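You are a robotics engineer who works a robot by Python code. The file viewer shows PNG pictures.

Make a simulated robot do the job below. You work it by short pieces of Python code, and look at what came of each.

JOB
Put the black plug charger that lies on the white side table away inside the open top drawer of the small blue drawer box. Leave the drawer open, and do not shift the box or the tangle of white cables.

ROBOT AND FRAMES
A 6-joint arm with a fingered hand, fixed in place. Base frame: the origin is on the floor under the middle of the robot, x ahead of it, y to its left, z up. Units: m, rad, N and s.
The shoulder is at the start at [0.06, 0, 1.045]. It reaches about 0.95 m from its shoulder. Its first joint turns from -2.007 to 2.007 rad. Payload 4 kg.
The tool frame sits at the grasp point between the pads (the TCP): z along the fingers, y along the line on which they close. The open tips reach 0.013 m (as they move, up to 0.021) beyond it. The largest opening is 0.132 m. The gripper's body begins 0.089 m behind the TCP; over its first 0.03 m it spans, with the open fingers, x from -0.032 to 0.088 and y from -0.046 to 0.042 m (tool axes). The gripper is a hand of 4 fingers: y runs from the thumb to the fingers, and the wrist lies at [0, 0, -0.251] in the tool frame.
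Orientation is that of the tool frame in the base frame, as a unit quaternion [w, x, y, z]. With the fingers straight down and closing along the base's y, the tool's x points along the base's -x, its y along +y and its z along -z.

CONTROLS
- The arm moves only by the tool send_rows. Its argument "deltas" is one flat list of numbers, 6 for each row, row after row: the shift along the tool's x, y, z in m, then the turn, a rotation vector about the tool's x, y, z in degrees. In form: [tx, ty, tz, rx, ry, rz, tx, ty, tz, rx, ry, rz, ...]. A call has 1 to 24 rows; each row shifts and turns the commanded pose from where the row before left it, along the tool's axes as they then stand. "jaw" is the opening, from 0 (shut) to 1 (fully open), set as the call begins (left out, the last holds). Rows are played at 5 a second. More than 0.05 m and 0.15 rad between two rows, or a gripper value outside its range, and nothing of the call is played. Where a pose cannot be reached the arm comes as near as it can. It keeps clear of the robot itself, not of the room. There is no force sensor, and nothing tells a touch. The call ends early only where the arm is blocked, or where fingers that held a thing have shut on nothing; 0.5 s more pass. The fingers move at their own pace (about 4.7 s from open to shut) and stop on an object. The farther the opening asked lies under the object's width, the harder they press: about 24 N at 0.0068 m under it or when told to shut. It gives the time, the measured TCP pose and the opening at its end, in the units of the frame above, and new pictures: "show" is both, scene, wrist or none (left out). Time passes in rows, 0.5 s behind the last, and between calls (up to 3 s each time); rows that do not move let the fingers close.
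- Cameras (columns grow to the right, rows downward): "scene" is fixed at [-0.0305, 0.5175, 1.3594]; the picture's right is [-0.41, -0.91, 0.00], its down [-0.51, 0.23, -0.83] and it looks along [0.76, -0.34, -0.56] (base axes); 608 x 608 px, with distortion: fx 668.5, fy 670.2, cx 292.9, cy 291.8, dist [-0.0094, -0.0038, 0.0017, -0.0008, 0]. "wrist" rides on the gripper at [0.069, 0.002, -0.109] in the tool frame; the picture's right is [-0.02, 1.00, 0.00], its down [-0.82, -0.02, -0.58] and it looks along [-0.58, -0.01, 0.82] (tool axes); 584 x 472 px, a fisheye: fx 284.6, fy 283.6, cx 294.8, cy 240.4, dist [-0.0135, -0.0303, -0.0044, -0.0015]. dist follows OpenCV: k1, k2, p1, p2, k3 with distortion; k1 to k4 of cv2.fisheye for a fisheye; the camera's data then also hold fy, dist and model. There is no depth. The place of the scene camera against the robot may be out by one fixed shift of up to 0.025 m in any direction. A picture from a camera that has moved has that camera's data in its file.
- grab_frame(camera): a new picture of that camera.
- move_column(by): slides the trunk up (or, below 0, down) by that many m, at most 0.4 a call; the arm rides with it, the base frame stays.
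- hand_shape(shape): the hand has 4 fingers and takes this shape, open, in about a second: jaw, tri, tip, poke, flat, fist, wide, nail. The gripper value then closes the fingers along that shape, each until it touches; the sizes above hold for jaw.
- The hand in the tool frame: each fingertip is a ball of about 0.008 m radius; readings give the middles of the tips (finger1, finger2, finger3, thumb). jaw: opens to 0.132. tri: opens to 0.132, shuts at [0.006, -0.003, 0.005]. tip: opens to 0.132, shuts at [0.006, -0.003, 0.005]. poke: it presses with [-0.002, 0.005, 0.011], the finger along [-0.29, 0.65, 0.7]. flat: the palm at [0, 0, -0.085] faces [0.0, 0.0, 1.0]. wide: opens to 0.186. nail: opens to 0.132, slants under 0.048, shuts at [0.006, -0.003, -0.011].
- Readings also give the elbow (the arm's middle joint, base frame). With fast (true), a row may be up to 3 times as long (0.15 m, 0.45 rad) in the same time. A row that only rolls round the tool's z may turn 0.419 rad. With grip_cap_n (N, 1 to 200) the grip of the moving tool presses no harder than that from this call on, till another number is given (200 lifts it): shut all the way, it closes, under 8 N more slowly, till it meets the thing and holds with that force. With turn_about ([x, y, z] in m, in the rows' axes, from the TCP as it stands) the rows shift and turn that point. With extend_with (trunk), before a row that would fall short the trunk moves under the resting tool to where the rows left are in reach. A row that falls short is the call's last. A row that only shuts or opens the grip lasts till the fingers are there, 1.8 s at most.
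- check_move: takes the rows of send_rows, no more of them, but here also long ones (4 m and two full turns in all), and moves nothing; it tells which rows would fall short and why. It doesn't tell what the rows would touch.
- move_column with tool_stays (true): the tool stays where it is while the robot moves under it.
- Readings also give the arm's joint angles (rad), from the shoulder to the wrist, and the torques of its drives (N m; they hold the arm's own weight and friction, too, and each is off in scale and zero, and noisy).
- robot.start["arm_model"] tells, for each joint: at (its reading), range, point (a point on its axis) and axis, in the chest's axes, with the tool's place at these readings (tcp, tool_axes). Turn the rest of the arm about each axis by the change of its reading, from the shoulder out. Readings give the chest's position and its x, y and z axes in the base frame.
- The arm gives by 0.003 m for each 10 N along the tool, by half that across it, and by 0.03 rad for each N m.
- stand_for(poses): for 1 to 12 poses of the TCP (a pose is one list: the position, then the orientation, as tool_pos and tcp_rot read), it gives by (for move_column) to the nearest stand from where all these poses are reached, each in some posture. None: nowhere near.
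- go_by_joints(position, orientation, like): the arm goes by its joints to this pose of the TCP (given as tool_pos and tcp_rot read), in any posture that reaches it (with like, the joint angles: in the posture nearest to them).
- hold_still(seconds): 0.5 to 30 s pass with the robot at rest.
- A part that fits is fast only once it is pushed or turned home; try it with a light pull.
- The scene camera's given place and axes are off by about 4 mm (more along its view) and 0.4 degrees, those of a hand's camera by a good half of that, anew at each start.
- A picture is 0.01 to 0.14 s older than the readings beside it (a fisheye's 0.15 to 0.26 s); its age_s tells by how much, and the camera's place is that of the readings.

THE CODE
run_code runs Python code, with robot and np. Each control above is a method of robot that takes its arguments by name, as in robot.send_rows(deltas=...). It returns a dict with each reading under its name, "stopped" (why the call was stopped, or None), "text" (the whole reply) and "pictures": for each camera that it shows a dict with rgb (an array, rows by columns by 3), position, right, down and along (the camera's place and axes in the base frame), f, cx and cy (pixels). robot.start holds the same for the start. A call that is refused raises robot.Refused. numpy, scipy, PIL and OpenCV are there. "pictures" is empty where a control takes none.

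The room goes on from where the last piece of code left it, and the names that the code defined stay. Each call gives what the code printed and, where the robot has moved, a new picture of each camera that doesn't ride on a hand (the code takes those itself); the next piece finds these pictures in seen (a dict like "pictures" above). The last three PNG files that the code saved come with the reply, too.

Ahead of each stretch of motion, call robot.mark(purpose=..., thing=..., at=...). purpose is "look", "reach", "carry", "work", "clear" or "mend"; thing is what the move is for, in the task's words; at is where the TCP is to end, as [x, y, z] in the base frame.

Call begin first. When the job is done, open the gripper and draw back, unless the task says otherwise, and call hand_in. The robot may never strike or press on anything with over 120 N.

Request:
begin()

```text
The code runs in /workdir/runs/start0.
time_s: 0.0
tool_pos: [0.5523, -0.073, 1.0623]
tcp_rot: [-0.001, 0.0, 1.0, 0.0]
width: 0.1317
shape: jaw
fingertips: [[0.0175, 0.0742, 0.005], [-0.0181, 0.0739, 0.0045], [-0.018, -0.0747, 0.0049], [0.0178, -0.0747, 0.0045]]
joint angles: [0.147, 0.45, 0.0, 1.466, 0.0, 1.225, -1.717]
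joint torques: [1.18, -22.82, -1.02, -7.49, 0.01, 0.19, -0.06]
elbow: [0.2615, -0.0296, 1.3782]
trunk travel left (down, up): [-0.752, 0.238]
chest position: [0.001, -0.0006, 1.0442]
chest axes: [[1.0, 0.0004, 0.0], [-0.0004, 1.0, 0.0], [0.0, 0.0, 1.0]]
at 0 s; pictures: scene
```

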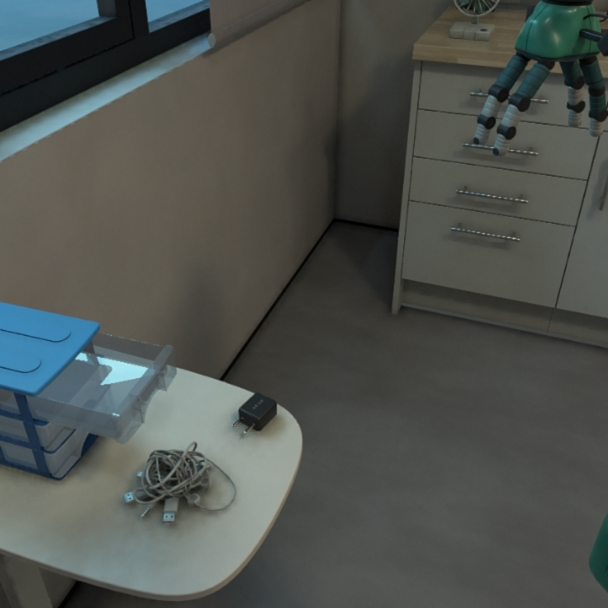

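```python
from PIL import Image
import cv2
s=robot.start
print({k:v for k,v in s.items() if k not in('pictures',)})
sc=robot.grab_frame(camera='scene'); wr=robot.grab_frame(camera='wrist')
print(sc.keys())
S0=sc['pictures']['scene']; W0=wr['pictures']['wrist']
for p in (S0,W0): print({k:v for k,v in p.items() if k!='rgb'})
Image.fromarray(W0['rgb']).resize((1168,944),Image.LANCZOS).save('w0.png')
Image.fromarray(S0['rgb']).crop((0,280,330,608)).resize((1320,1312),Image.LANCZOS).save('s0.png')
```

```text
{'stopped': None, 'text': 'time_s: 0.0\ntool_pos: [0.5523, -0.073, 1.0623]\ntcp_rot: [-0.001, 0.0, 1.0, 0.0]\nwidth: 0.1317\nshape: jaw\nfingertips: [[0.0175, 0.0742, 0.005], [-0.0181, 0.0739, 0.0045], [-0.018, -0.0747, 0.0049], [0.0178, -0.0747, 0.0045]]\njoint angles: [0.147, 0.45, 0.0, 1.466, 0.0, 1.225, -1.717]\njoint torques: [1.18, -22.82, -1.02, -7.49, 0.01, 0.19, -0.06]\nelbow: [0.2615, -0.0296, 1.3782]\ntrunk travel left (down, up): [-0.752, 0.238]\nchest position: [0.001, -0.0006, 1.0442]\nchest axes: [[1.0, 0.0004, 0.0], [-0.0004, 1.0, 0.0], [0.0, 0.0, 1.0]]', 'time_s': 0.0, 'tool_pos': [0.5523, -0.073, 1.0623], 'tcp_rot': [-0.001, 0.0, 1.0, 0.0], 'width': 0.1317, 'shape': 'jaw', 'fingertips': [[0.0175, 0.0742, 0.005], [-0.0181, 0.0739, 0.0045], [-0.018, -0.0747, 0.0049], [0.0178, -0.0747, 0.0045]], 'joint angles': [0.147, 0.45, 0.0, 1.466, 0.0, 1.225, -1.717], 'joint torques': [1.18, -22.82, -1.02, -7.49, 0.01, 0.19, -0.06], 'elbow': [0.2615, -0.0296, 1.3782], 'trunk travel left (down, up)': [-0.752, 0.238], 'chest position': [0.001, -0.0006, 1.0442], 'chest axes': [[1.0, 0.0004, 0.0], [-0.0004, 1.0, 0.0], [0.0, 0.0, 1.0]], 'arm_model': {'at': [0.14678, 0.45047, 0.0, 1.46608, -0.00017, 1.22505, -1.71793], 'range': [[-1.95477, 1.95477], [-0.31416, 2.70526], [0.0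, 0.0], [0.03491, 2.56563], [-2.86234, 2.86234], [-2.00713, 2.00713], [-3.00197, 3.00197]], 'point': [[0.06, 0.0, -0.1], [0.06, 0.0, 0.0], [0.1104, -0.0074, 0.1053], [0.2611, -0.0297, 0.3347], [0.363, -0.0448, 0.3373], [0.5529, -0.0729, 0.2681], [0.5529, -0.0729, 0.1981]], 'axis': [[0.0, 0.0, -1.0], [0.1462, 0.9892, 0.0], [0.0, 0.0, 0.0], [0.1462, 0.9892, 0.0], [0.9307, -0.1376, -0.3389], [0.1462, 0.9893, -0.0001], [0.0, -0.0001, -1.0]], 'slides': [False, False, False, False, False, False, False], 'tcp': [0.5529, -0.0729, 0.0167], 'tool_axes': [[-1.0, -0.0004, 0.0], [-0.0004, 1.0, -0.0001], [0.0, -0.0001, -1.0]]}}
dict_keys(['stopped', 'text', 'taken', 'pictures'])
{'position': array([-0.0305,  0.5175,  1.3594]), 'right': array([-0.4103, -0.912 ,  0.    ]), 'down': array([-0.5077,  0.2284, -0.8307]), 'along': array([ 0.7576, -0.3408, -0.5567]), 'f': 668.5, 'cx': 292.9, 'cy': 291.8, 'fy': 670.2, 'dist': array([-0.0094, -0.0038,  0.0017, -0.0008,  0.    ]), 'model': 'radial', 'age_s': 0.015}
{'position': array([ 0.4842, -0.0703,  1.17  ]), 'right': array([0.0245, 0.9997, 0.0013]), 'down': array([ 0.8163, -0.0208,  0.5773]), 'along': array([ 0.5771, -0.0131, -0.8165]), 'f': 284.6, 'cx': 294.8, 'cy': 240.4, 'fy': 283.6, 'dist': array([-0.0135, -0.0303, -0.0044, -0.0015]), 'model': 'fisheye', 'age_s': 0.19}
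at 0 s; pictures: w0.png, s0.png
```

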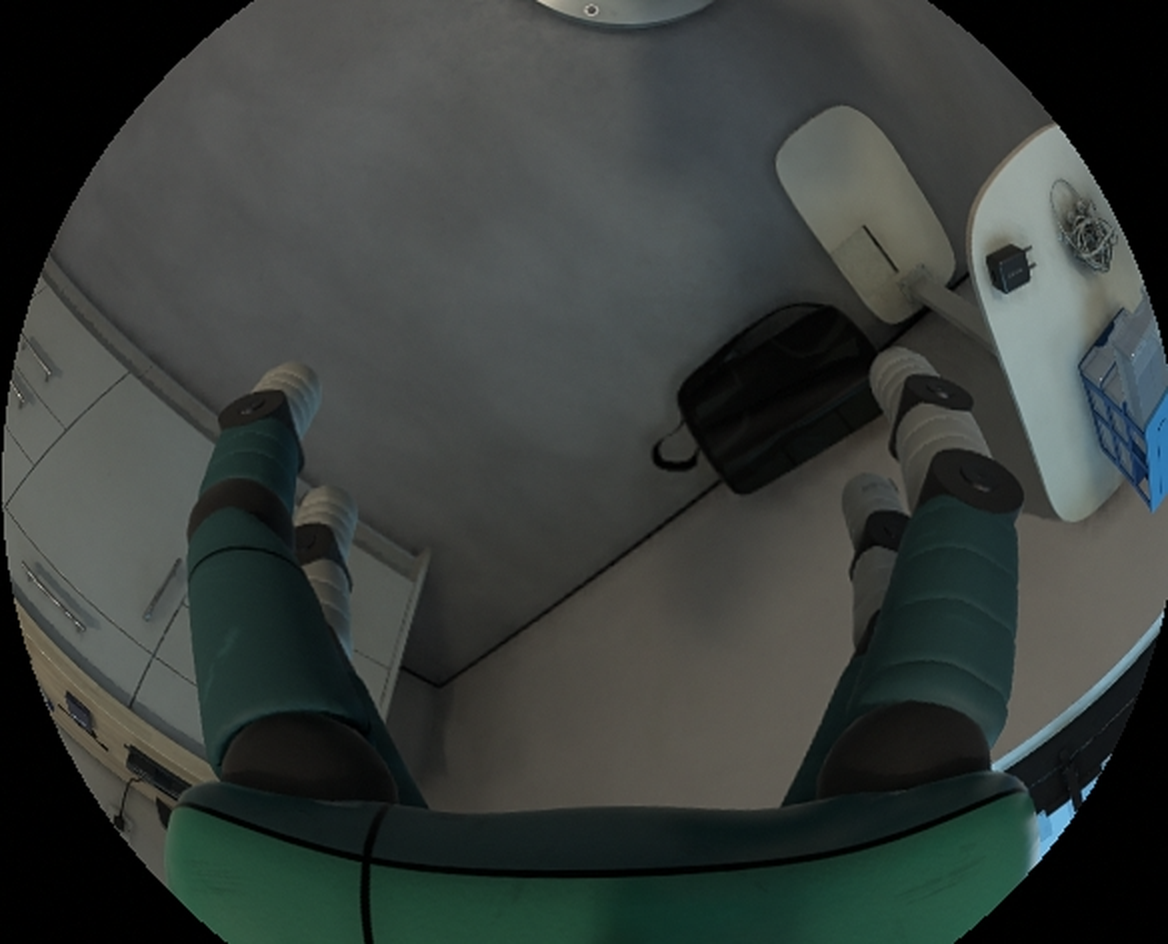

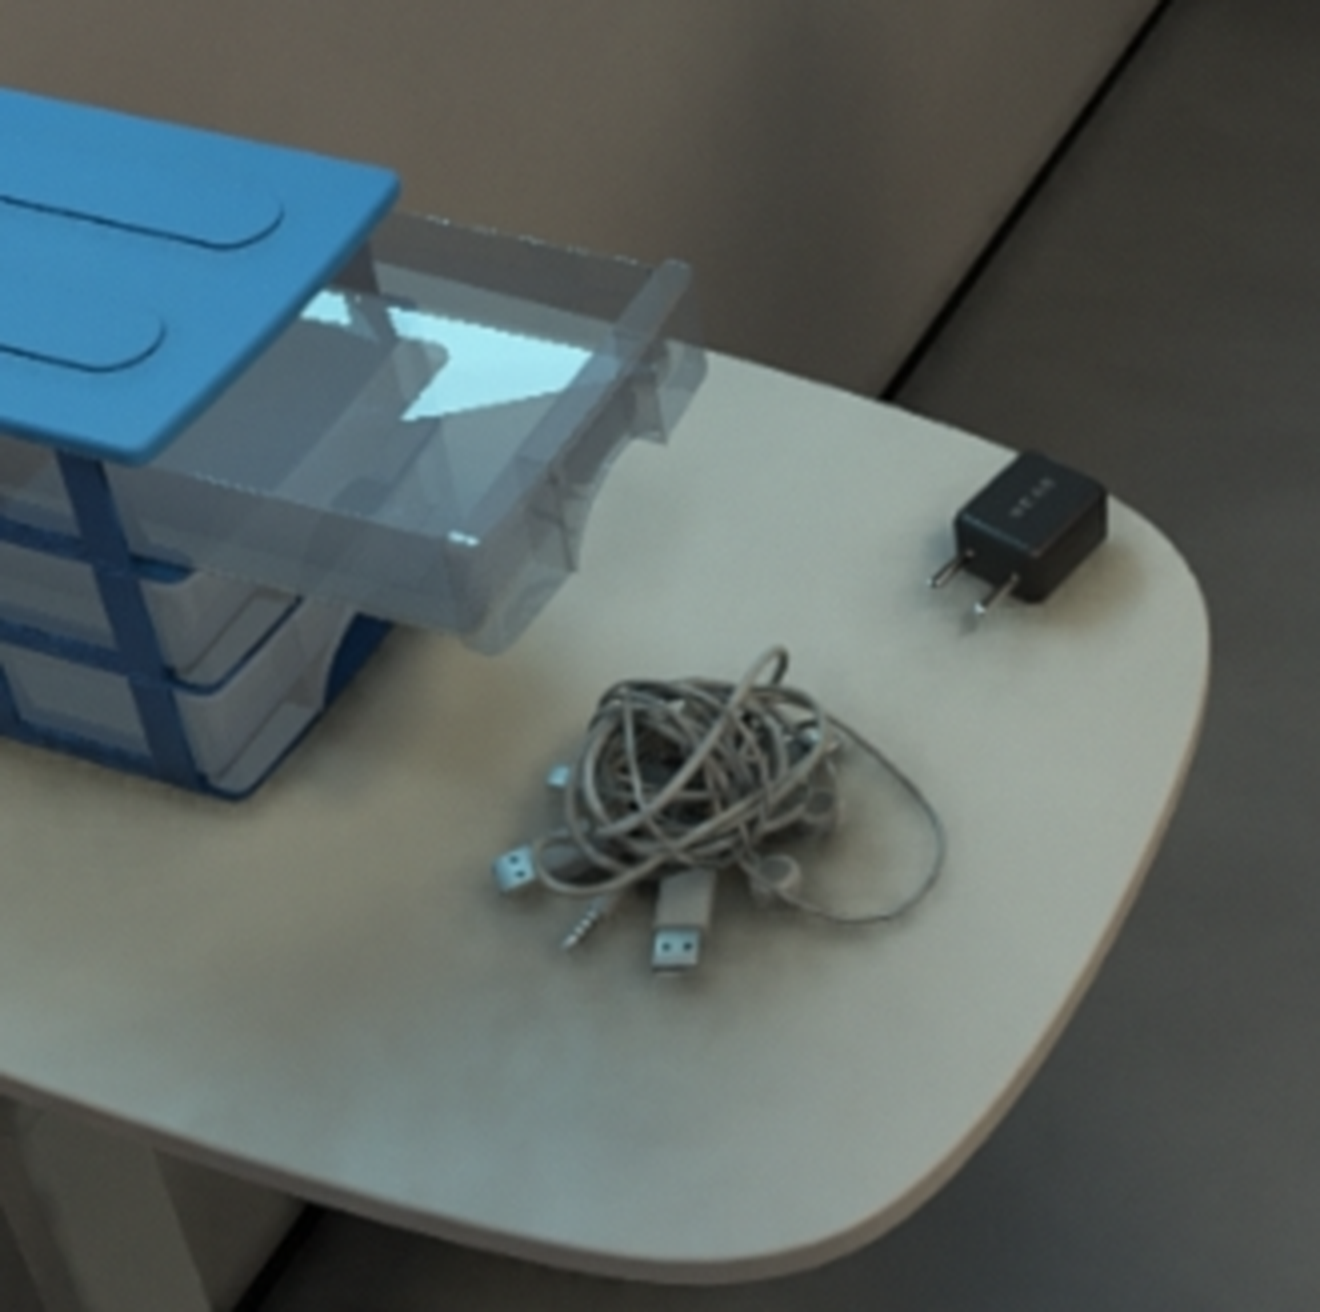

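```python
from scipy.spatial.transform import Rotation as Rot
from PIL import ImageDraw
def camR(p): return np.stack([p['right'],p['down'],p['along']],1)
def Kof(p): return np.array([[p['f'],0,p['cx']],[0,p['fy'],p['cy']],[0,0,1.]])
def ray(p,uv):
    uv=np.array(uv,float).reshape(-1,1,2)
    if p['model']=='fisheye': n=cv2.fisheye.undistortPoints(uv,Kof(p),np.array(p['dist'],float))
    else: n=cv2.undistortPoints(uv,Kof(p),np.array(p['dist'],float))
    d=camR(p)@np.array([n[0,0,0],n[0,0,1],1.]); return d/np.linalg.norm(d)
def proj(p,X):
    X=np.array(X,float).reshape(-1,3); c=(X-p['position'])@camR(p)
    if p['model']=='fisheye':
        r=np.hypot(c[:,0],c[:,1]); th=np.arctan2(r,c[:,2]); k=p['dist']
        td=th*(1+k[0]*th**2+k[1]*th**4+k[2]*th**6+k[3]*th**8)
        return np.stack([p['cx']+p['f']*td*c[:,0]/r,p['cy']+p['fy']*td*c[:,1]/r],1)
    return cv2.projectPoints(c,np.zeros(3),np.zeros(3),Kof(p),np.array(p['dist'],float))[0].reshape(-1,2)
def tri(obs):
    A=np.zeros((3,3));b=np.zeros(3);L=[]
    for p,uv in obs:
        d=ray(p,uv);M=np.eye(3)-np.outer(d,d);A+=M;b+=M@p['position'];L.append((M,p['position']))
    X=np.linalg.solve(A,b);return X,[round(float(np.linalg.norm(M@(X-o))),4) for M,o in L]
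def onz(p,uv,z):
    d=ray(p,uv);return p['position']+d*(z-p['position'][2])/d[2]
def avg(cam,n=6):
    ps=[robot.grab_frame(camera=cam)['pictures'][cam] for _ in range(n)]
    p=dict(ps[-1]);p['rgb']=np.mean([q['rgb'].astype(float) for q in ps],0).round().astype(np.uint8);return p
def crop(p,box,s,name,gain=1.0,pts=None,gamma=1.0,step=10):
    x0,y0,x1,y1=box
    a=(np.clip(p['rgb']/255.*gain,0,1)**gamma*255).astype(np.uint8)
    im=Image.fromarray(a).crop(box).resize(((x1-x0)*s,(y1-y0)*s),Image.BICUBIC);d=ImageDraw.Draw(im)
    for x in range((x0//step+1)*step,x1,step):
        X=(x-x0+.5)*s;d.line([X,0,X,8],fill='yellow');d.text((X-8,10),str(x),fill='yellow')
    for y in range((y0//step+1)*step,y1,step):
        Y=(y-y0+.5)*s;d.line([0,Y,8,Y],fill='yellow');d.text((10,Y-5),str(y),fill='yellow')
    if pts is not None:
        for poly,col in pts:
            q=[((u-x0+.5)*s,(v-y0+.5)*s) for u,v in poly]
            if len(q)>1:d.line(q,fill=col)
            else: d.ellipse([q[0][0]-3,q[0][1]-3,q[0][0]+3,q[0][1]+3],outline=col)
    im.save(name)
S0=avg('scene');W0=avg('wrist')
crop(S0,(220,380,300,450),14,'a.png',1.5,gamma=.75)
crop(W0,(475,105,535,165),16,'b.png',1.5,gamma=.75)
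print(tri([(S0,(257.5,405.5)),(W0,(507,136))]))
tp=np.array(s['tool_pos']);R0=Rot.from_quat(np.roll(s['tcp_rot'],-1)).as_matrix()
ft=tp+np.array(s['fingertips'])@R0.T
print(proj(S0,ft))
crop(S0,(450,40,608,180),7,'c.png',1.5,pts=[([q],'red') for q in proj(S0,ft)])
```

```text
(array([0.55280068, 0.30260377, 0.770155  ]), [0.0019, 0.0019])
[[499.10076182 158.6673065 ]
 [480.23839381 147.64399339]
 [574.90454808 130.24936766]
 [596.09774917 139.35677688]]
at 0 s; pictures: a.png, b.png, c.png
```

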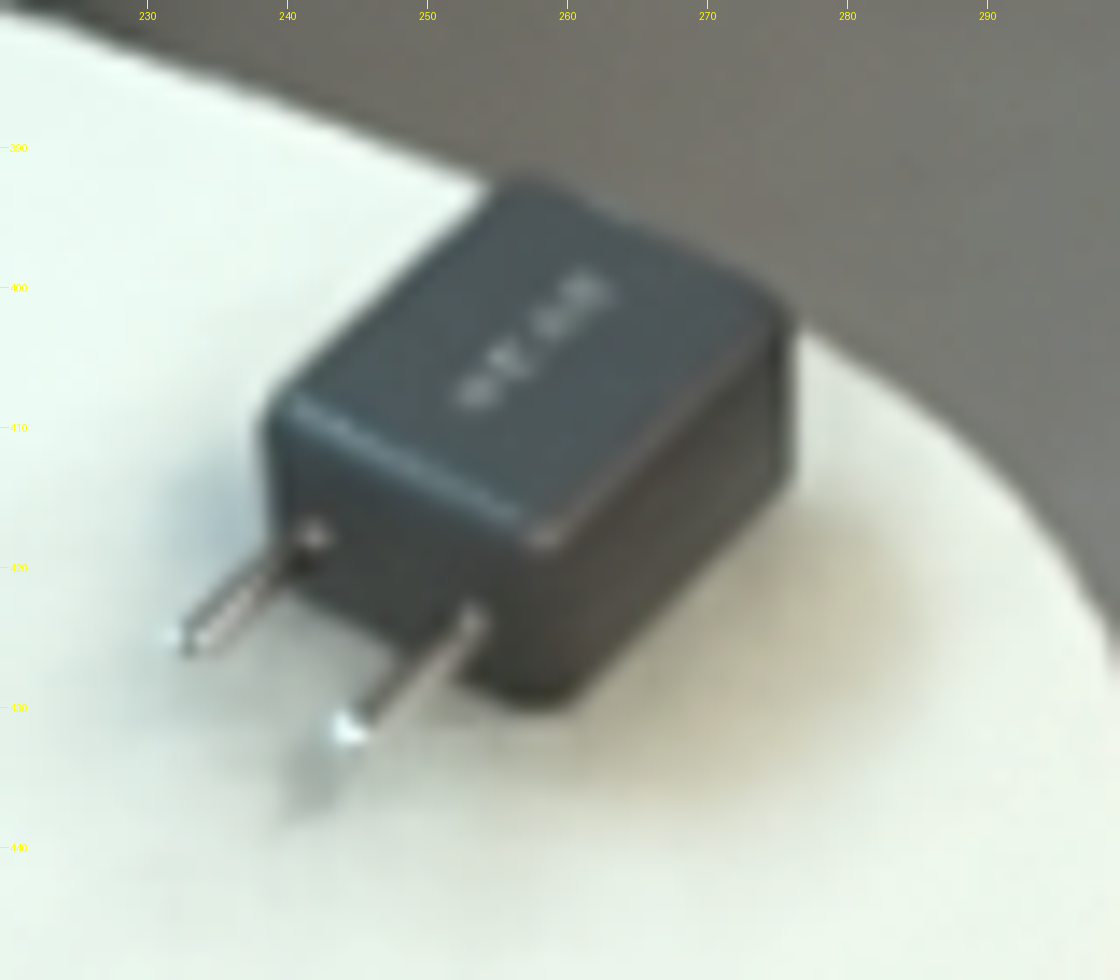

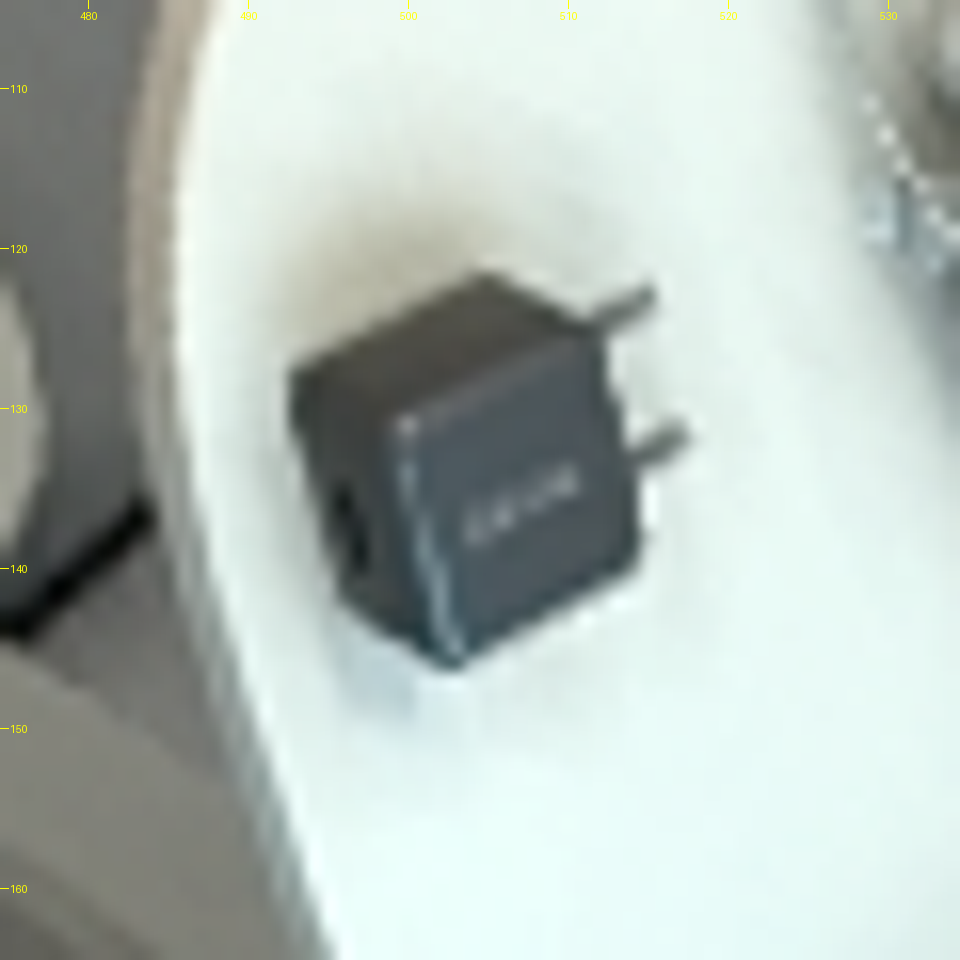

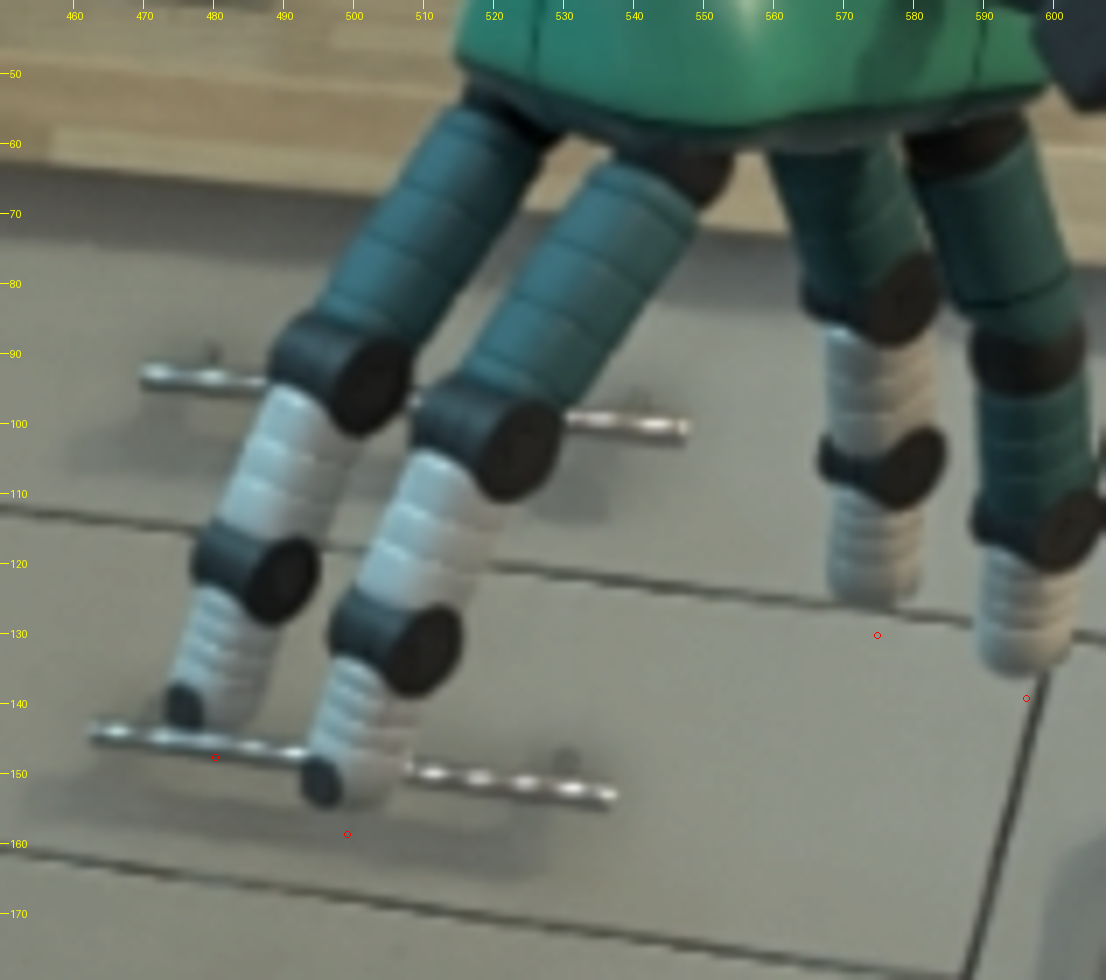

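```python
crop(S0,(0,295,190,490),7,'a.png',1.5,gamma=.85)
crop(W0,(520,135,584,275),9,'b.png',1.6,gamma=.8)
crop(W0,(110,160,480,300),4,'c.png',1.6,pts=[([q],'red') for q in proj(W0,ft)],step=20)
print(proj(W0,ft))
```

```text
[[446.46248975 187.85447255]
 [430.76140894 247.9624206 ]
 [157.18319223 252.87529004]
 [137.92955406 195.13754217]]
at 0 s; pictures: a.png, b.png, c.png
```

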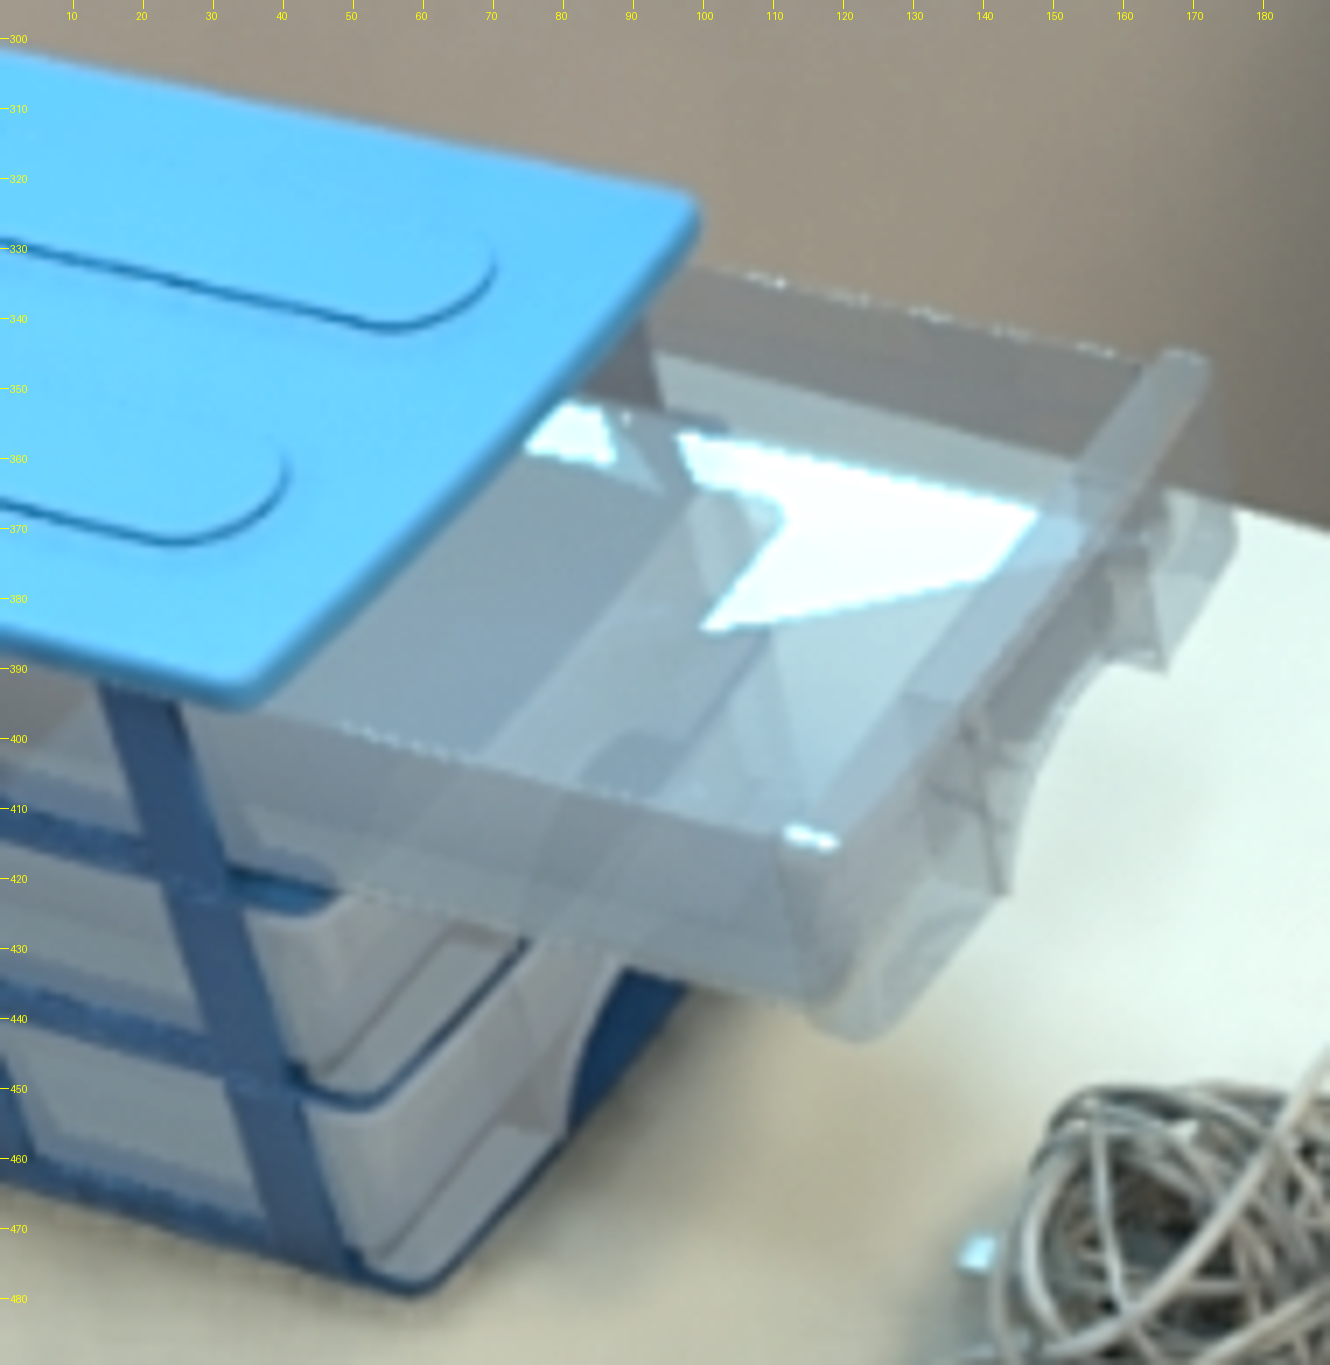

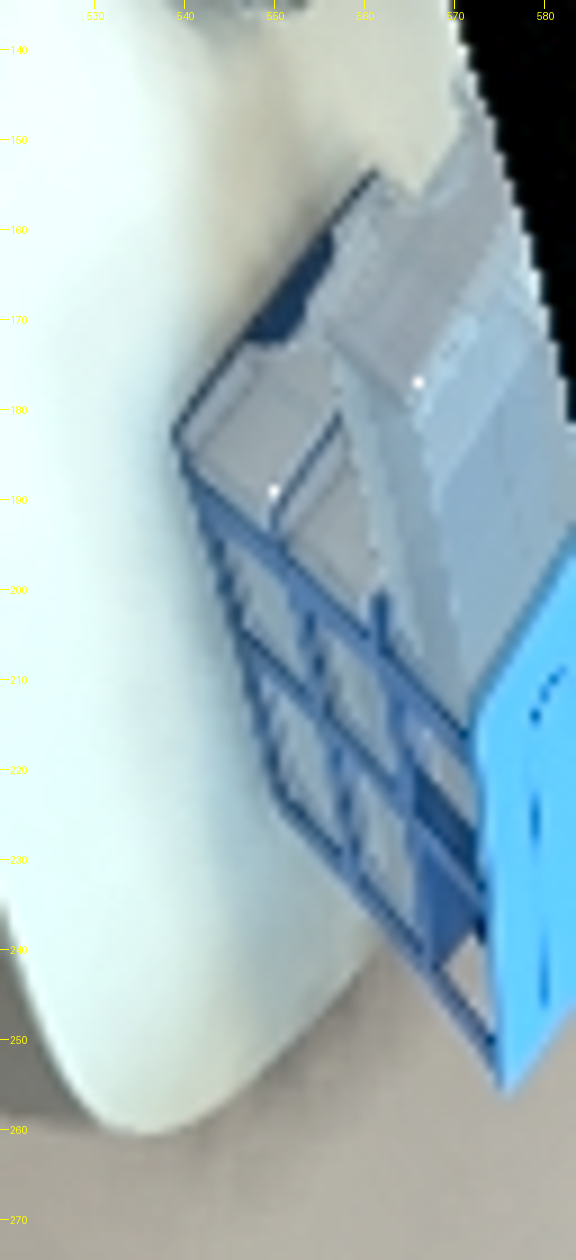

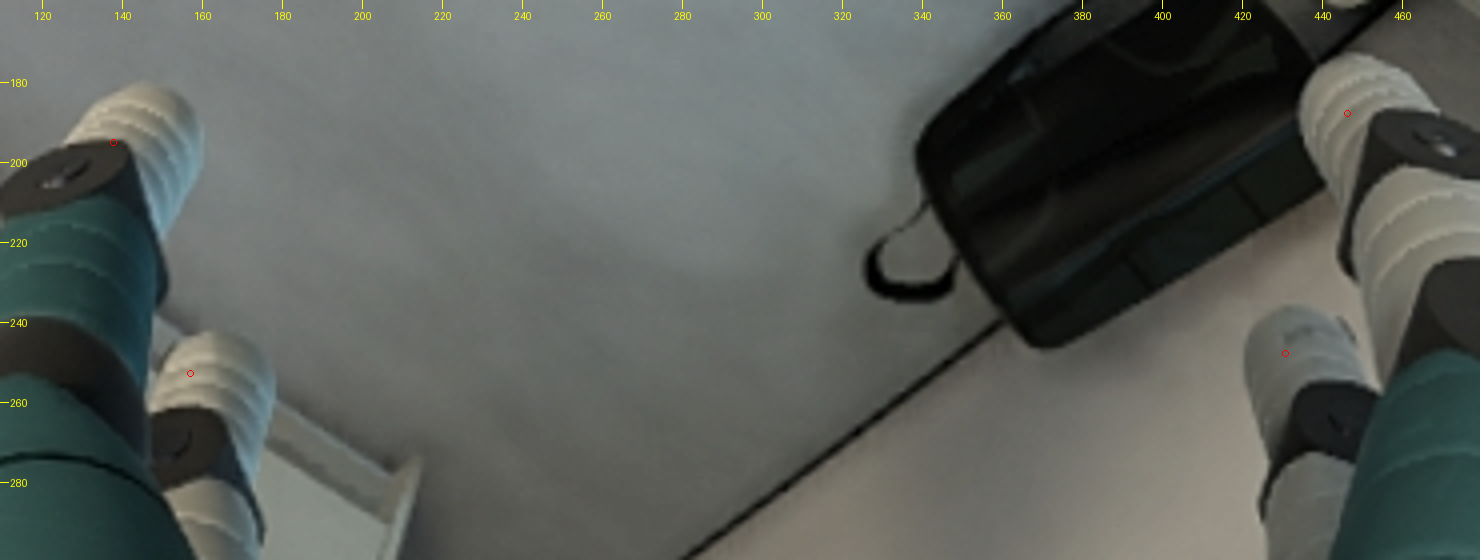

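```python
from scipy.optimize import least_squares
def pose(r): return np.array(r['tool_pos']),Rot.from_quat(np.roll(r['tcp_rot'],-1)).as_matrix()
def corr(p,x):
    q=dict(p);R=camR(p);q['position']=p['position']+R@x[:3];R=R@Rot.from_rotvec(x[3:]).as_matrix()
    q['right'],q['down'],q['along']=R.T;return q
views={'S0':S0,'W0':W0}
known=[('S0',ft[i],uv,1.0) for i,uv in enumerate([(499.8,148.8),(480.8,137.8),(574.3,120.3),(596.2,129.7)])]
known+=[('W0',ft[i],uv,1.5) for i,uv in enumerate([(449.5,188.3),(434.5,249.5),(163.5,256.3),(144.5,196)])]
P={'txt':{'S0':(257.4,403.8),'W0':(507,136)},
'cA':{'S0':(258.3,417.7),'W0':(511.7,125.8)},'cB':{'S0':(275.5,401.8),'W0':(499.8,131)},
'cC':{'S0':(256.5,392.5),'W0':(502.8,145.8)},'cD':{'S0':(239.3,408.3),'W0':(514.3,139.5)},
'cAb':{'S0':(258.3,430),'W0':(505,122)},'cBb':{'S0':(275.8,413.8),'W0':(492.8,128)},
'p1':{'S0':(244.3,431.5),'W0':(515,122.7)},'p2':{'S0':(232.7,425.2),'W0':(517.2,131.7)},
'lidF':{'S0':(98.5,323),'W0':(572.5,215)},'drF':{'S0':(170.5,346),'W0':(566,177)},
'room':{'S0':(335,219.5),'W0':(219.5,342)}}
def BA():
    names=list(P);X0=[tri([(views[v],uv) for v,uv in P[n].items()])[0] for n in names]
    def res(x):
        V={k:corr(p,x[:6] if k[0]=='S' else x[6:12]) for k,p in views.items()}
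        r=[x[:3]/.012,x[3:6]/.005,x[6:9]/.0025,x[9:12]/.003]
        for v,X,uv,sg in known:r.append((proj(V[v],X)[0]-uv)/sg)
        for i,n in enumerate(names):
            X=x[12+3*i:15+3*i]
            for v,uv in P[n].items():r.append((proj(V[v],X)[0]-uv)/0.8)
            if n=='room':r.append([X[2]/.01])
        return np.concatenate(r)
    o=least_squares(res,np.concatenate([np.zeros(12)]+X0),x_scale=.01)
    C=np.linalg.inv(o.jac.T@o.jac);sd=np.sqrt(np.diag(C))
    print('cost',o.cost,'n',len(o.fun),o.x[:12].round(4))
    out={n:o.x[12+3*i:15+3*i] for i,n in enumerate(names)}
    for i,n in enumerate(names):print(n,out[n].round(4),sd[12+3*i:15+3*i].round(4),{v:(proj(corr(views[v],o.x[:6] if v[0]=='S' else o.x[6:12]),out[n])[0]-uv).round(1).tolist() for v,uv in P[n].items()})
    return o.x[:6],o.x[6:12],out
xs,xw,X=BA()
Sc=corr(S0,xs)
zt=X['cAb'][2]
for n,uv,z in [('lidN',(35,392),X['lidF'][2]),('lidFback',(0,301.5),X['lidF'][2]),('drN',(118,415),X['drF'][2]),('drNin',(111,413),X['drF'][2]),('drNs',(50,398),X['drF'][2]),('drFs',(100,332.5),X['drF'][2]),('drFin',(163,346),X['drF'][2]),('baseN',(59,479.5),zt),('cable',(176,478),zt+.015)]:
    print(n,onz(Sc,uv,z).round(4))
```

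```text
cost 6.027512752006293 n 77 [ 0.      0.0096 -0.0064 -0.0034 -0.0032  0.0024 -0.0026 -0.0006 -0.0014
  0.0008 -0.0024  0.0015]
txt [0.5525 0.3082 0.7589] [0.002  0.003  0.0034] {'S0': [-0.0, -0.0], 'W0': [-0.0, -0.0]}
cA [0.5294 0.3165 0.7591] [0.002  0.0031 0.0035] {'S0': [-0.3, -0.2], 'W0': [-0.3, -0.5]}
cB [0.5463 0.286  0.7593] [0.0019 0.0029 0.0034] {'S0': [-0.1, -0.1], 'W0': [-0.1, -0.2]}
cC [0.5734 0.3014 0.7583] [0.0021 0.003  0.0034] {'S0': [-0.1, -0.1], 'W0': [-0.1, -0.2]}
cD [0.5555 0.3318 0.7579] [0.0021 0.0032 0.0035] {'S0': [-0.1, -0.1], 'W0': [-0.1, -0.1]}
cAb [0.5292 0.3169 0.7375] [0.002  0.0031 0.0036] {'S0': [0.1, 0.0], 'W0': [0.1, 0.1]}
cBb [0.5474 0.2855 0.737 ] [0.002  0.0029 0.0036] {'S0': [-0.1, -0.1], 'W0': [-0.1, -0.2]}
p1 [0.5235 0.3372 0.7485] [0.0021 0.0032 0.0036] {'S0': [0.2, 0.2], 'W0': [0.2, 0.4]}
p2 [0.5398 0.3468 0.7486] [0.0021 0.0033 0.0036] {'S0': [0.0, 0.0], 'W0': [0.1, 0.1]}
lidF [0.6435 0.4729 0.8764] [0.0028 0.0043 0.0029] {'S0': [-0.0, -0.1], 'W0': [-0.1, -0.1]}
drF [0.5717 0.4045 0.8703] [0.0023 0.0037 0.0028] {'S0': [0.2, 0.3], 'W0': [0.4, 0.5]}
room [ 2.2195 -0.6831  0.003 ] [0.0192 0.0101 0.0097] {'S0': [-0.2, 0.2], 'W0': [-0.4, 0.1]}
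lidN [0.5487 0.5566 0.8764]
lidFback [0.7407 0.5775 0.8764]
drN [0.4854 0.4837 0.8703]
drNin [0.4912 0.4896 0.8703]
drNs [0.5401 0.5437 0.8703]
drFs [0.6322 0.4742 0.8703]
drFin [0.576  0.4125 0.8703]
baseN [0.552  0.5586 0.7375]
cable [0.4847 0.4353 0.7525]
at 0 s; pictures: none, as the robot has not moved
```

```python
def Rdown(yaw_y):  # tool y points along this base yaw (deg), z down
    a=np.radians(yaw_y);y=np.array([np.cos(a),np.sin(a),0]);z=np.array([0,0,-1.]);return np.stack([np.cross(y,z),y,z],1)
def rows_from(p0,R0,poses):
    out=[];p,R=p0,R0
    for q,Q in poses:
        out+=list(R.T@(q-p))+list(np.degrees(Rot.from_matrix(R.T@Q).as_rotvec()));p,R=q,Q
    return [float(v) for v in out]
def ease(n):
    t=np.arange(1,n+1)/n;return t*t*(3-2*t)
def bez(ctrl,t):
    c=[np.array(v,float) for v in ctrl]
    while len(c)>1:c=[a*(1-t)+b*t for a,b in zip(c,c[1:])]
    return c[0]
def slerp(R0,R1,t): return R0@Rot.from_rotvec(t*Rot.from_matrix(R0.T@R1).as_rotvec()).as_matrix()
def lim(d):
    a=np.array(d).reshape(-1,6);return np.linalg.norm(a[:,:3],axis=1).max().round(4),np.radians(np.linalg.norm(a[:,3:],axis=1).max()).round(3)
cc=np.mean([X[k] for k in('cA','cB','cC','cD')],0)
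ax=(X['cA']-X['cB']+X['cD']-X['cC']);print(cc,np.degrees(np.arctan2(ax[1],ax[0])))
Rg=Rdown(30);pg=cc-Rg@np.array([.006,0,0]);pre=np.array([pg[0],pg[1],0.815])
robot.mark(purpose='reach',thing='black plug charger',at=[float(pg[0]),float(pg[1]),0.753])
r=robot.hand_shape(shape='tri');print(r['text'])
p0,R0=pose(r)
poses=[(bez([p0,[pre[0],pre[1]-.03,0.97],pre],t),slerp(R0,Rg,t)) for t in ease(18)]
d=rows_from(p0,R0,poses);print(lim(d));print(robot.check_move(deltas=d)['text'])
w=avg('wrist',2);crop(w,(0,0,584,472),2,'a.png',1.4,step=50)
```

```text
[0.55115145 0.30892203 0.75866626] 119.67222275796787
time_s: 0.9
tool_pos: [0.5523, -0.0732, 1.0623]
tcp_rot: [-0.001, -0.001, 1.0, 0.0]
width: 0.1317
shape: tri
fingertips: [[0.0175, 0.0742, 0.005], [-0.0181, 0.0739, 0.0045], [-0.018, -0.0747, 0.0049], [0.0178, -0.0747, 0.0045]]
joint angles: [0.147, 0.45, 0.0, 1.466, 0.0, 1.225, -1.719]
joint torques: [1.44, -22.84, -1.13, -7.52, -0.06, 0.22, -0.11]
elbow: [0.2615, -0.0296, 1.3782]
trunk travel left (down, up): [-0.752, 0.238]
chest position: [0.001, -0.0006, 1.0442]
chest axes: [[1.0, 0.0, 0.0], [0.0, 1.0, 0.0], [0.0, 0.0, 1.0]]
(np.float64(0.0424), np.float64(0.087))
every row is in reach
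fingertips at the last pose, as now bent (base frame): [[0.611, 0.356, 0.809], [0.629, 0.325, 0.809], [0.501, 0.251, 0.809], [0.483, 0.283, 0.809]]
at 1 s; pictures: scene, a.png
```

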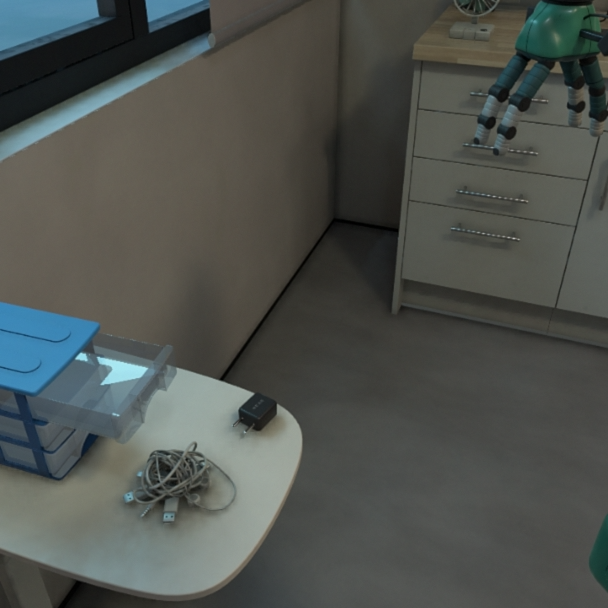

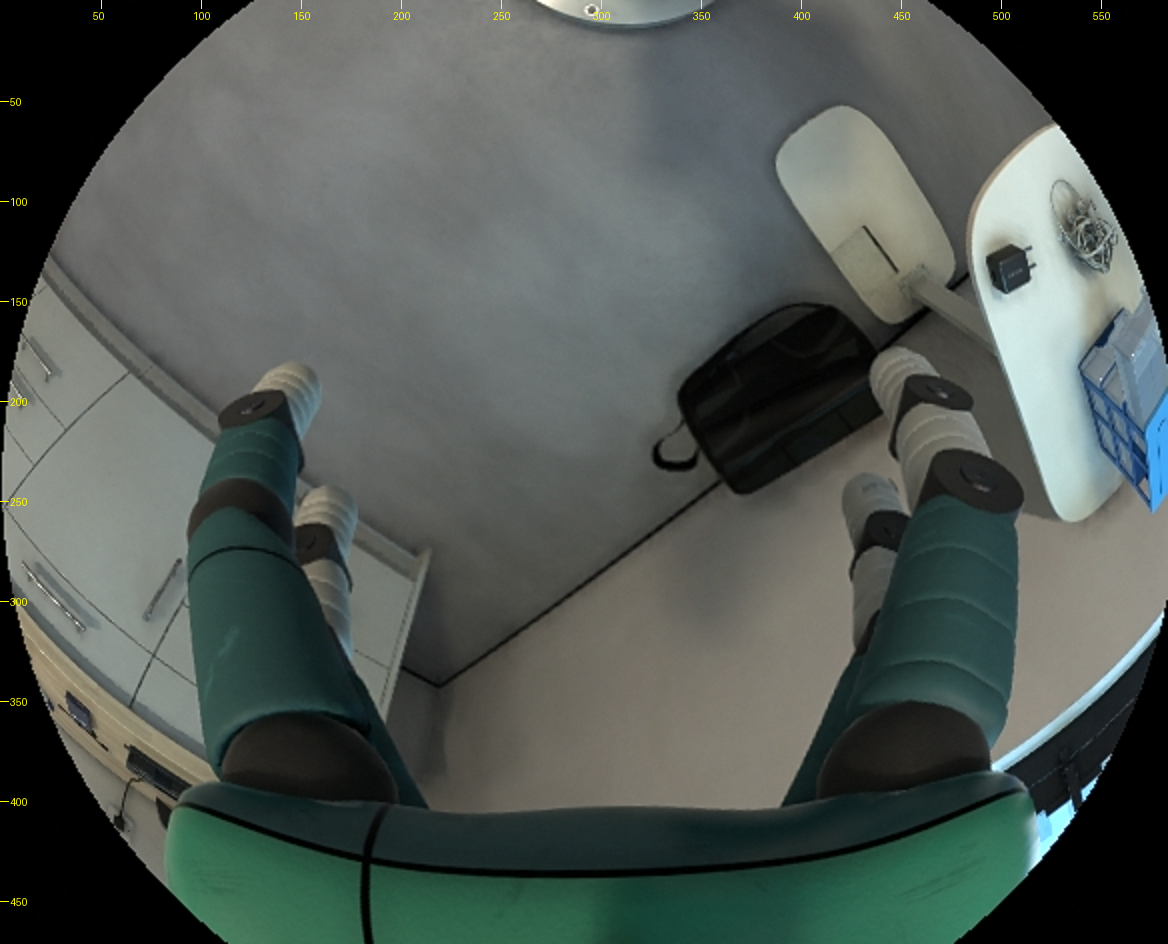

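```python
r=robot.hand_shape(shape='jaw')
p0,R0=pose(r)
pre=np.array([cc[0],cc[1],0.805])
poses=[(bez([p0,[pre[0],pre[1]-.03,0.97],pre],t),slerp(R0,Rg,t)) for t in ease(18)]
d=rows_from(p0,R0,poses);print(lim(d))
robot.mark(purpose='reach',thing='black plug charger',at=[float(cc[0]),float(cc[1]),0.755])
r=robot.send_rows(deltas=d,jaw=0.42);print(r['text'],r['stopped'])
r1=r;W1=avg('wrist');S1=avg('scene')
p1,R1=pose(r);ft1=p1+np.array(r['fingertips'])@R1.T
Wc=corr(W1,xw)
crop(W1,(0,0,584,472),2,'a.png',1.3,step=50,pts=[([q],'red') for q in proj(Wc,list(X.values())[:-1])]+[([q],'cyan') for q in proj(Wc,ft1)])
crop(S1,(120,200,360,450),5,'b.png',1.4,step=20,pts=[([q],'red') for q in proj(Sc,ft1)])
```

```text
(np.float64(0.0431), np.float64(0.087))
time_s: 5.9
tool_pos: [0.5513, 0.3079, 0.8042]
tcp_rot: [0.0, 0.498, 0.867, 0.002]
width: 0.0554
shape: jaw
fingertips: [[0.0187, 0.035, 0.0054], [-0.0177, 0.0352, 0.0049], [-0.0176, -0.0353, 0.0054], [0.0179, -0.0363, 0.0046]]
joint angles: [-0.559, 0.955, 0.0, 1.395, 0.003, 0.789, 0.03]
joint torques: [1.41, -31.1, -0.78, -6.87, 0.09, 0.19, -0.18]
elbow: [0.3479, 0.1806, 1.2414]
joints allow a turn about the tool's z of: [2.967, -2.967]
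trunk travel left (down, up): [-0.752, 0.238]
chest position: [0.001, -0.0006, 1.0442]
chest axes: [[1.0, 0.0, -0.0001], [0.0, 1.0, 0.0], [0.0001, 0.0, 1.0]] None
at 6 s; pictures: scene, a.png, b.png
```

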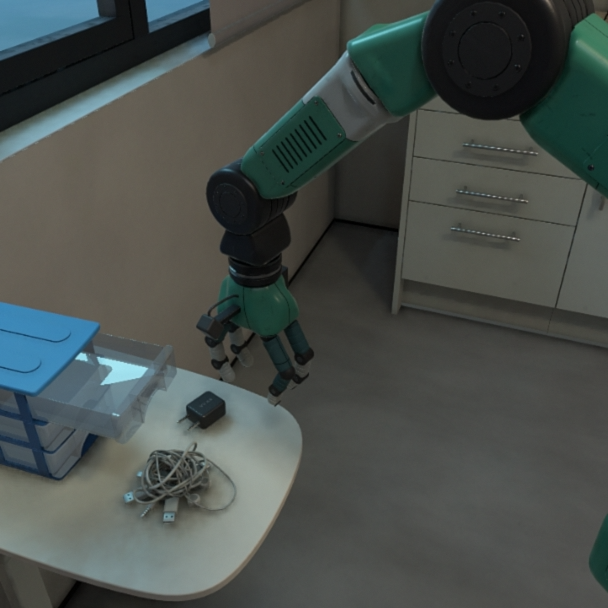

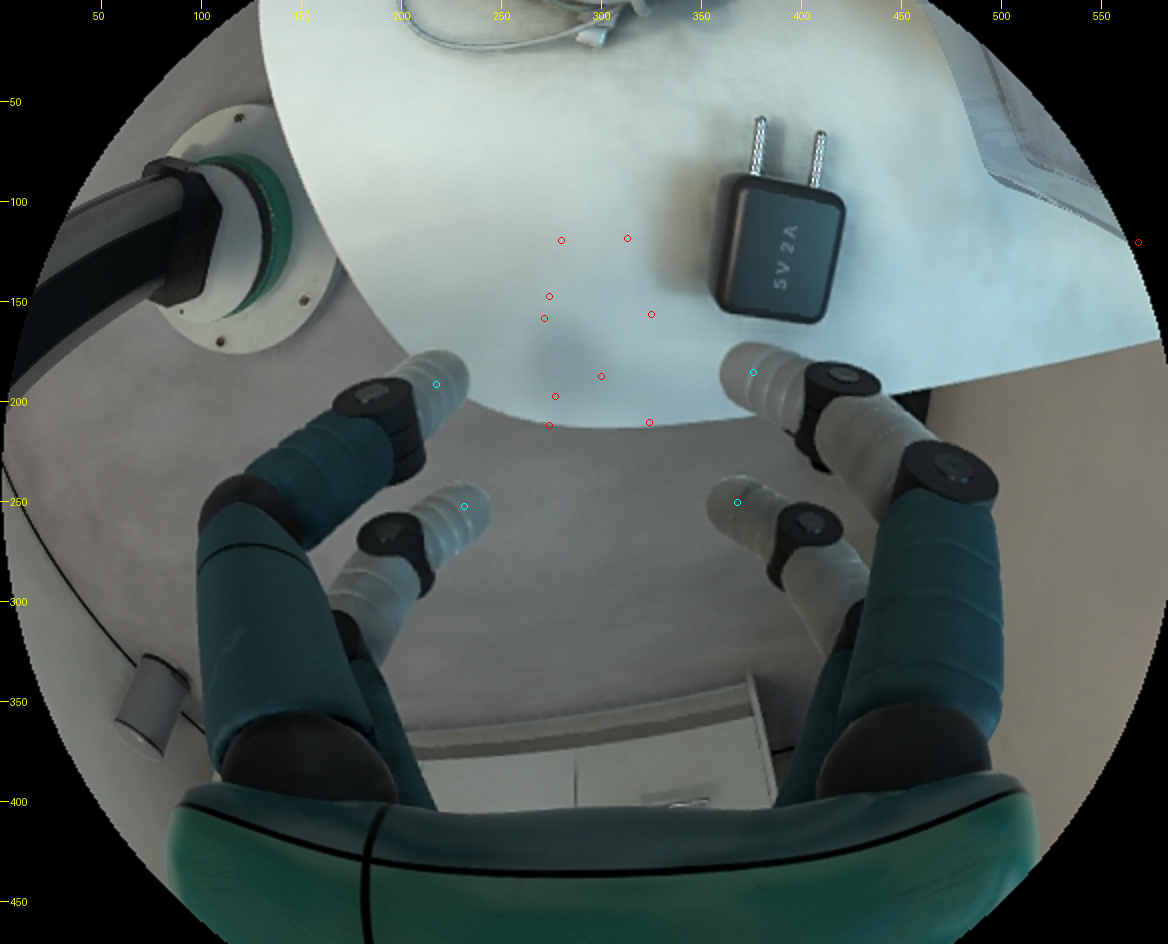

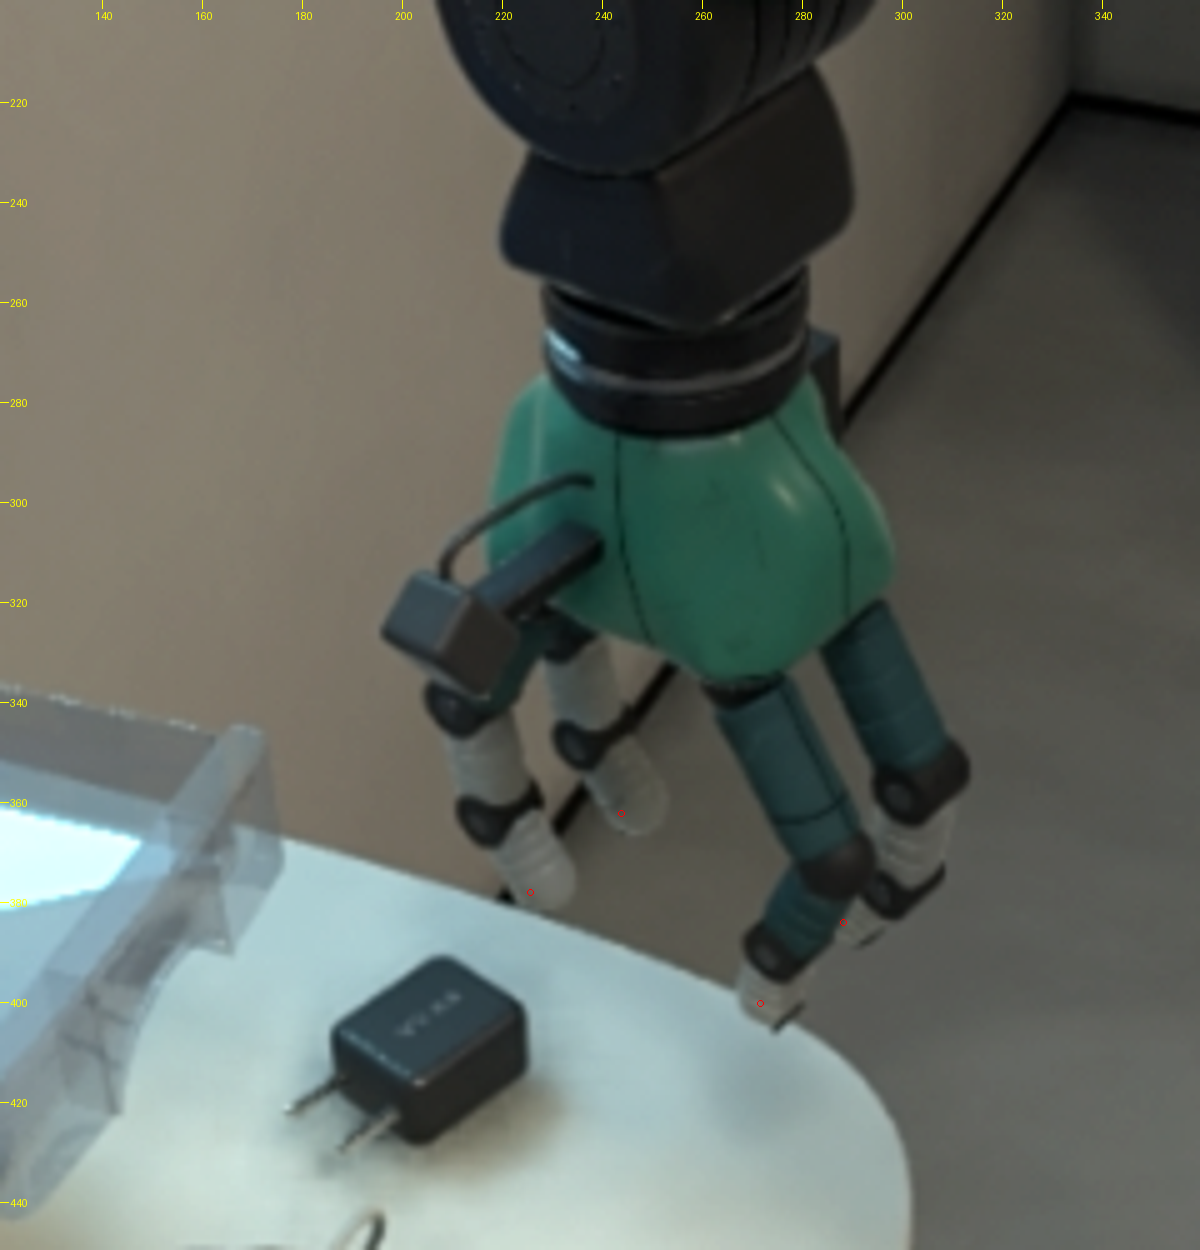

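```python
crop(S1,(165,380,245,445),14,'a.png',1.5,gamma=.75)
crop(W1,(340,45,440,175),9,'b.png',1.4,gamma=.75)
crop(W1,(440,0,584,180),7,'c.png',1.2,gamma=1)
df=np.abs(S1['rgb'].astype(int)-S0['rgb'].astype(int)).sum(2)
for nm,b in [('box',(0,295,110,485)),('drawer',(100,330,180,450)),('cable',(115,440,245,530))]:
    g=lambda p:cv2.Laplacian(cv2.GaussianBlur(cv2.cvtColor(p['rgb'],cv2.COLOR_RGB2GRAY).astype(np.float32),(0,0),1),cv2.CV_32F)[b[1]:b[3],b[0]:b[2]]
    print(nm,cv2.phaseCorrelate(g(S0).copy(),g(S1).copy()))
print(tri([(Sc,(205.3,402)),(Wc,(392,128))]))
```

```text
box ((-0.013304988317401012, -0.013054629157949194), 1.0018188450071546)
drawer ((-0.01763678969948046, -0.031972223702119607), 0.955432753165563)
cable ((0.4730185985937396, 0.01580298079581155), 0.9621505939813307)
(array([0.57715672, 0.36833158, 0.76422234]), [0.001, 0.001])
at 6 s; pictures: a.png, b.png, c.png
```

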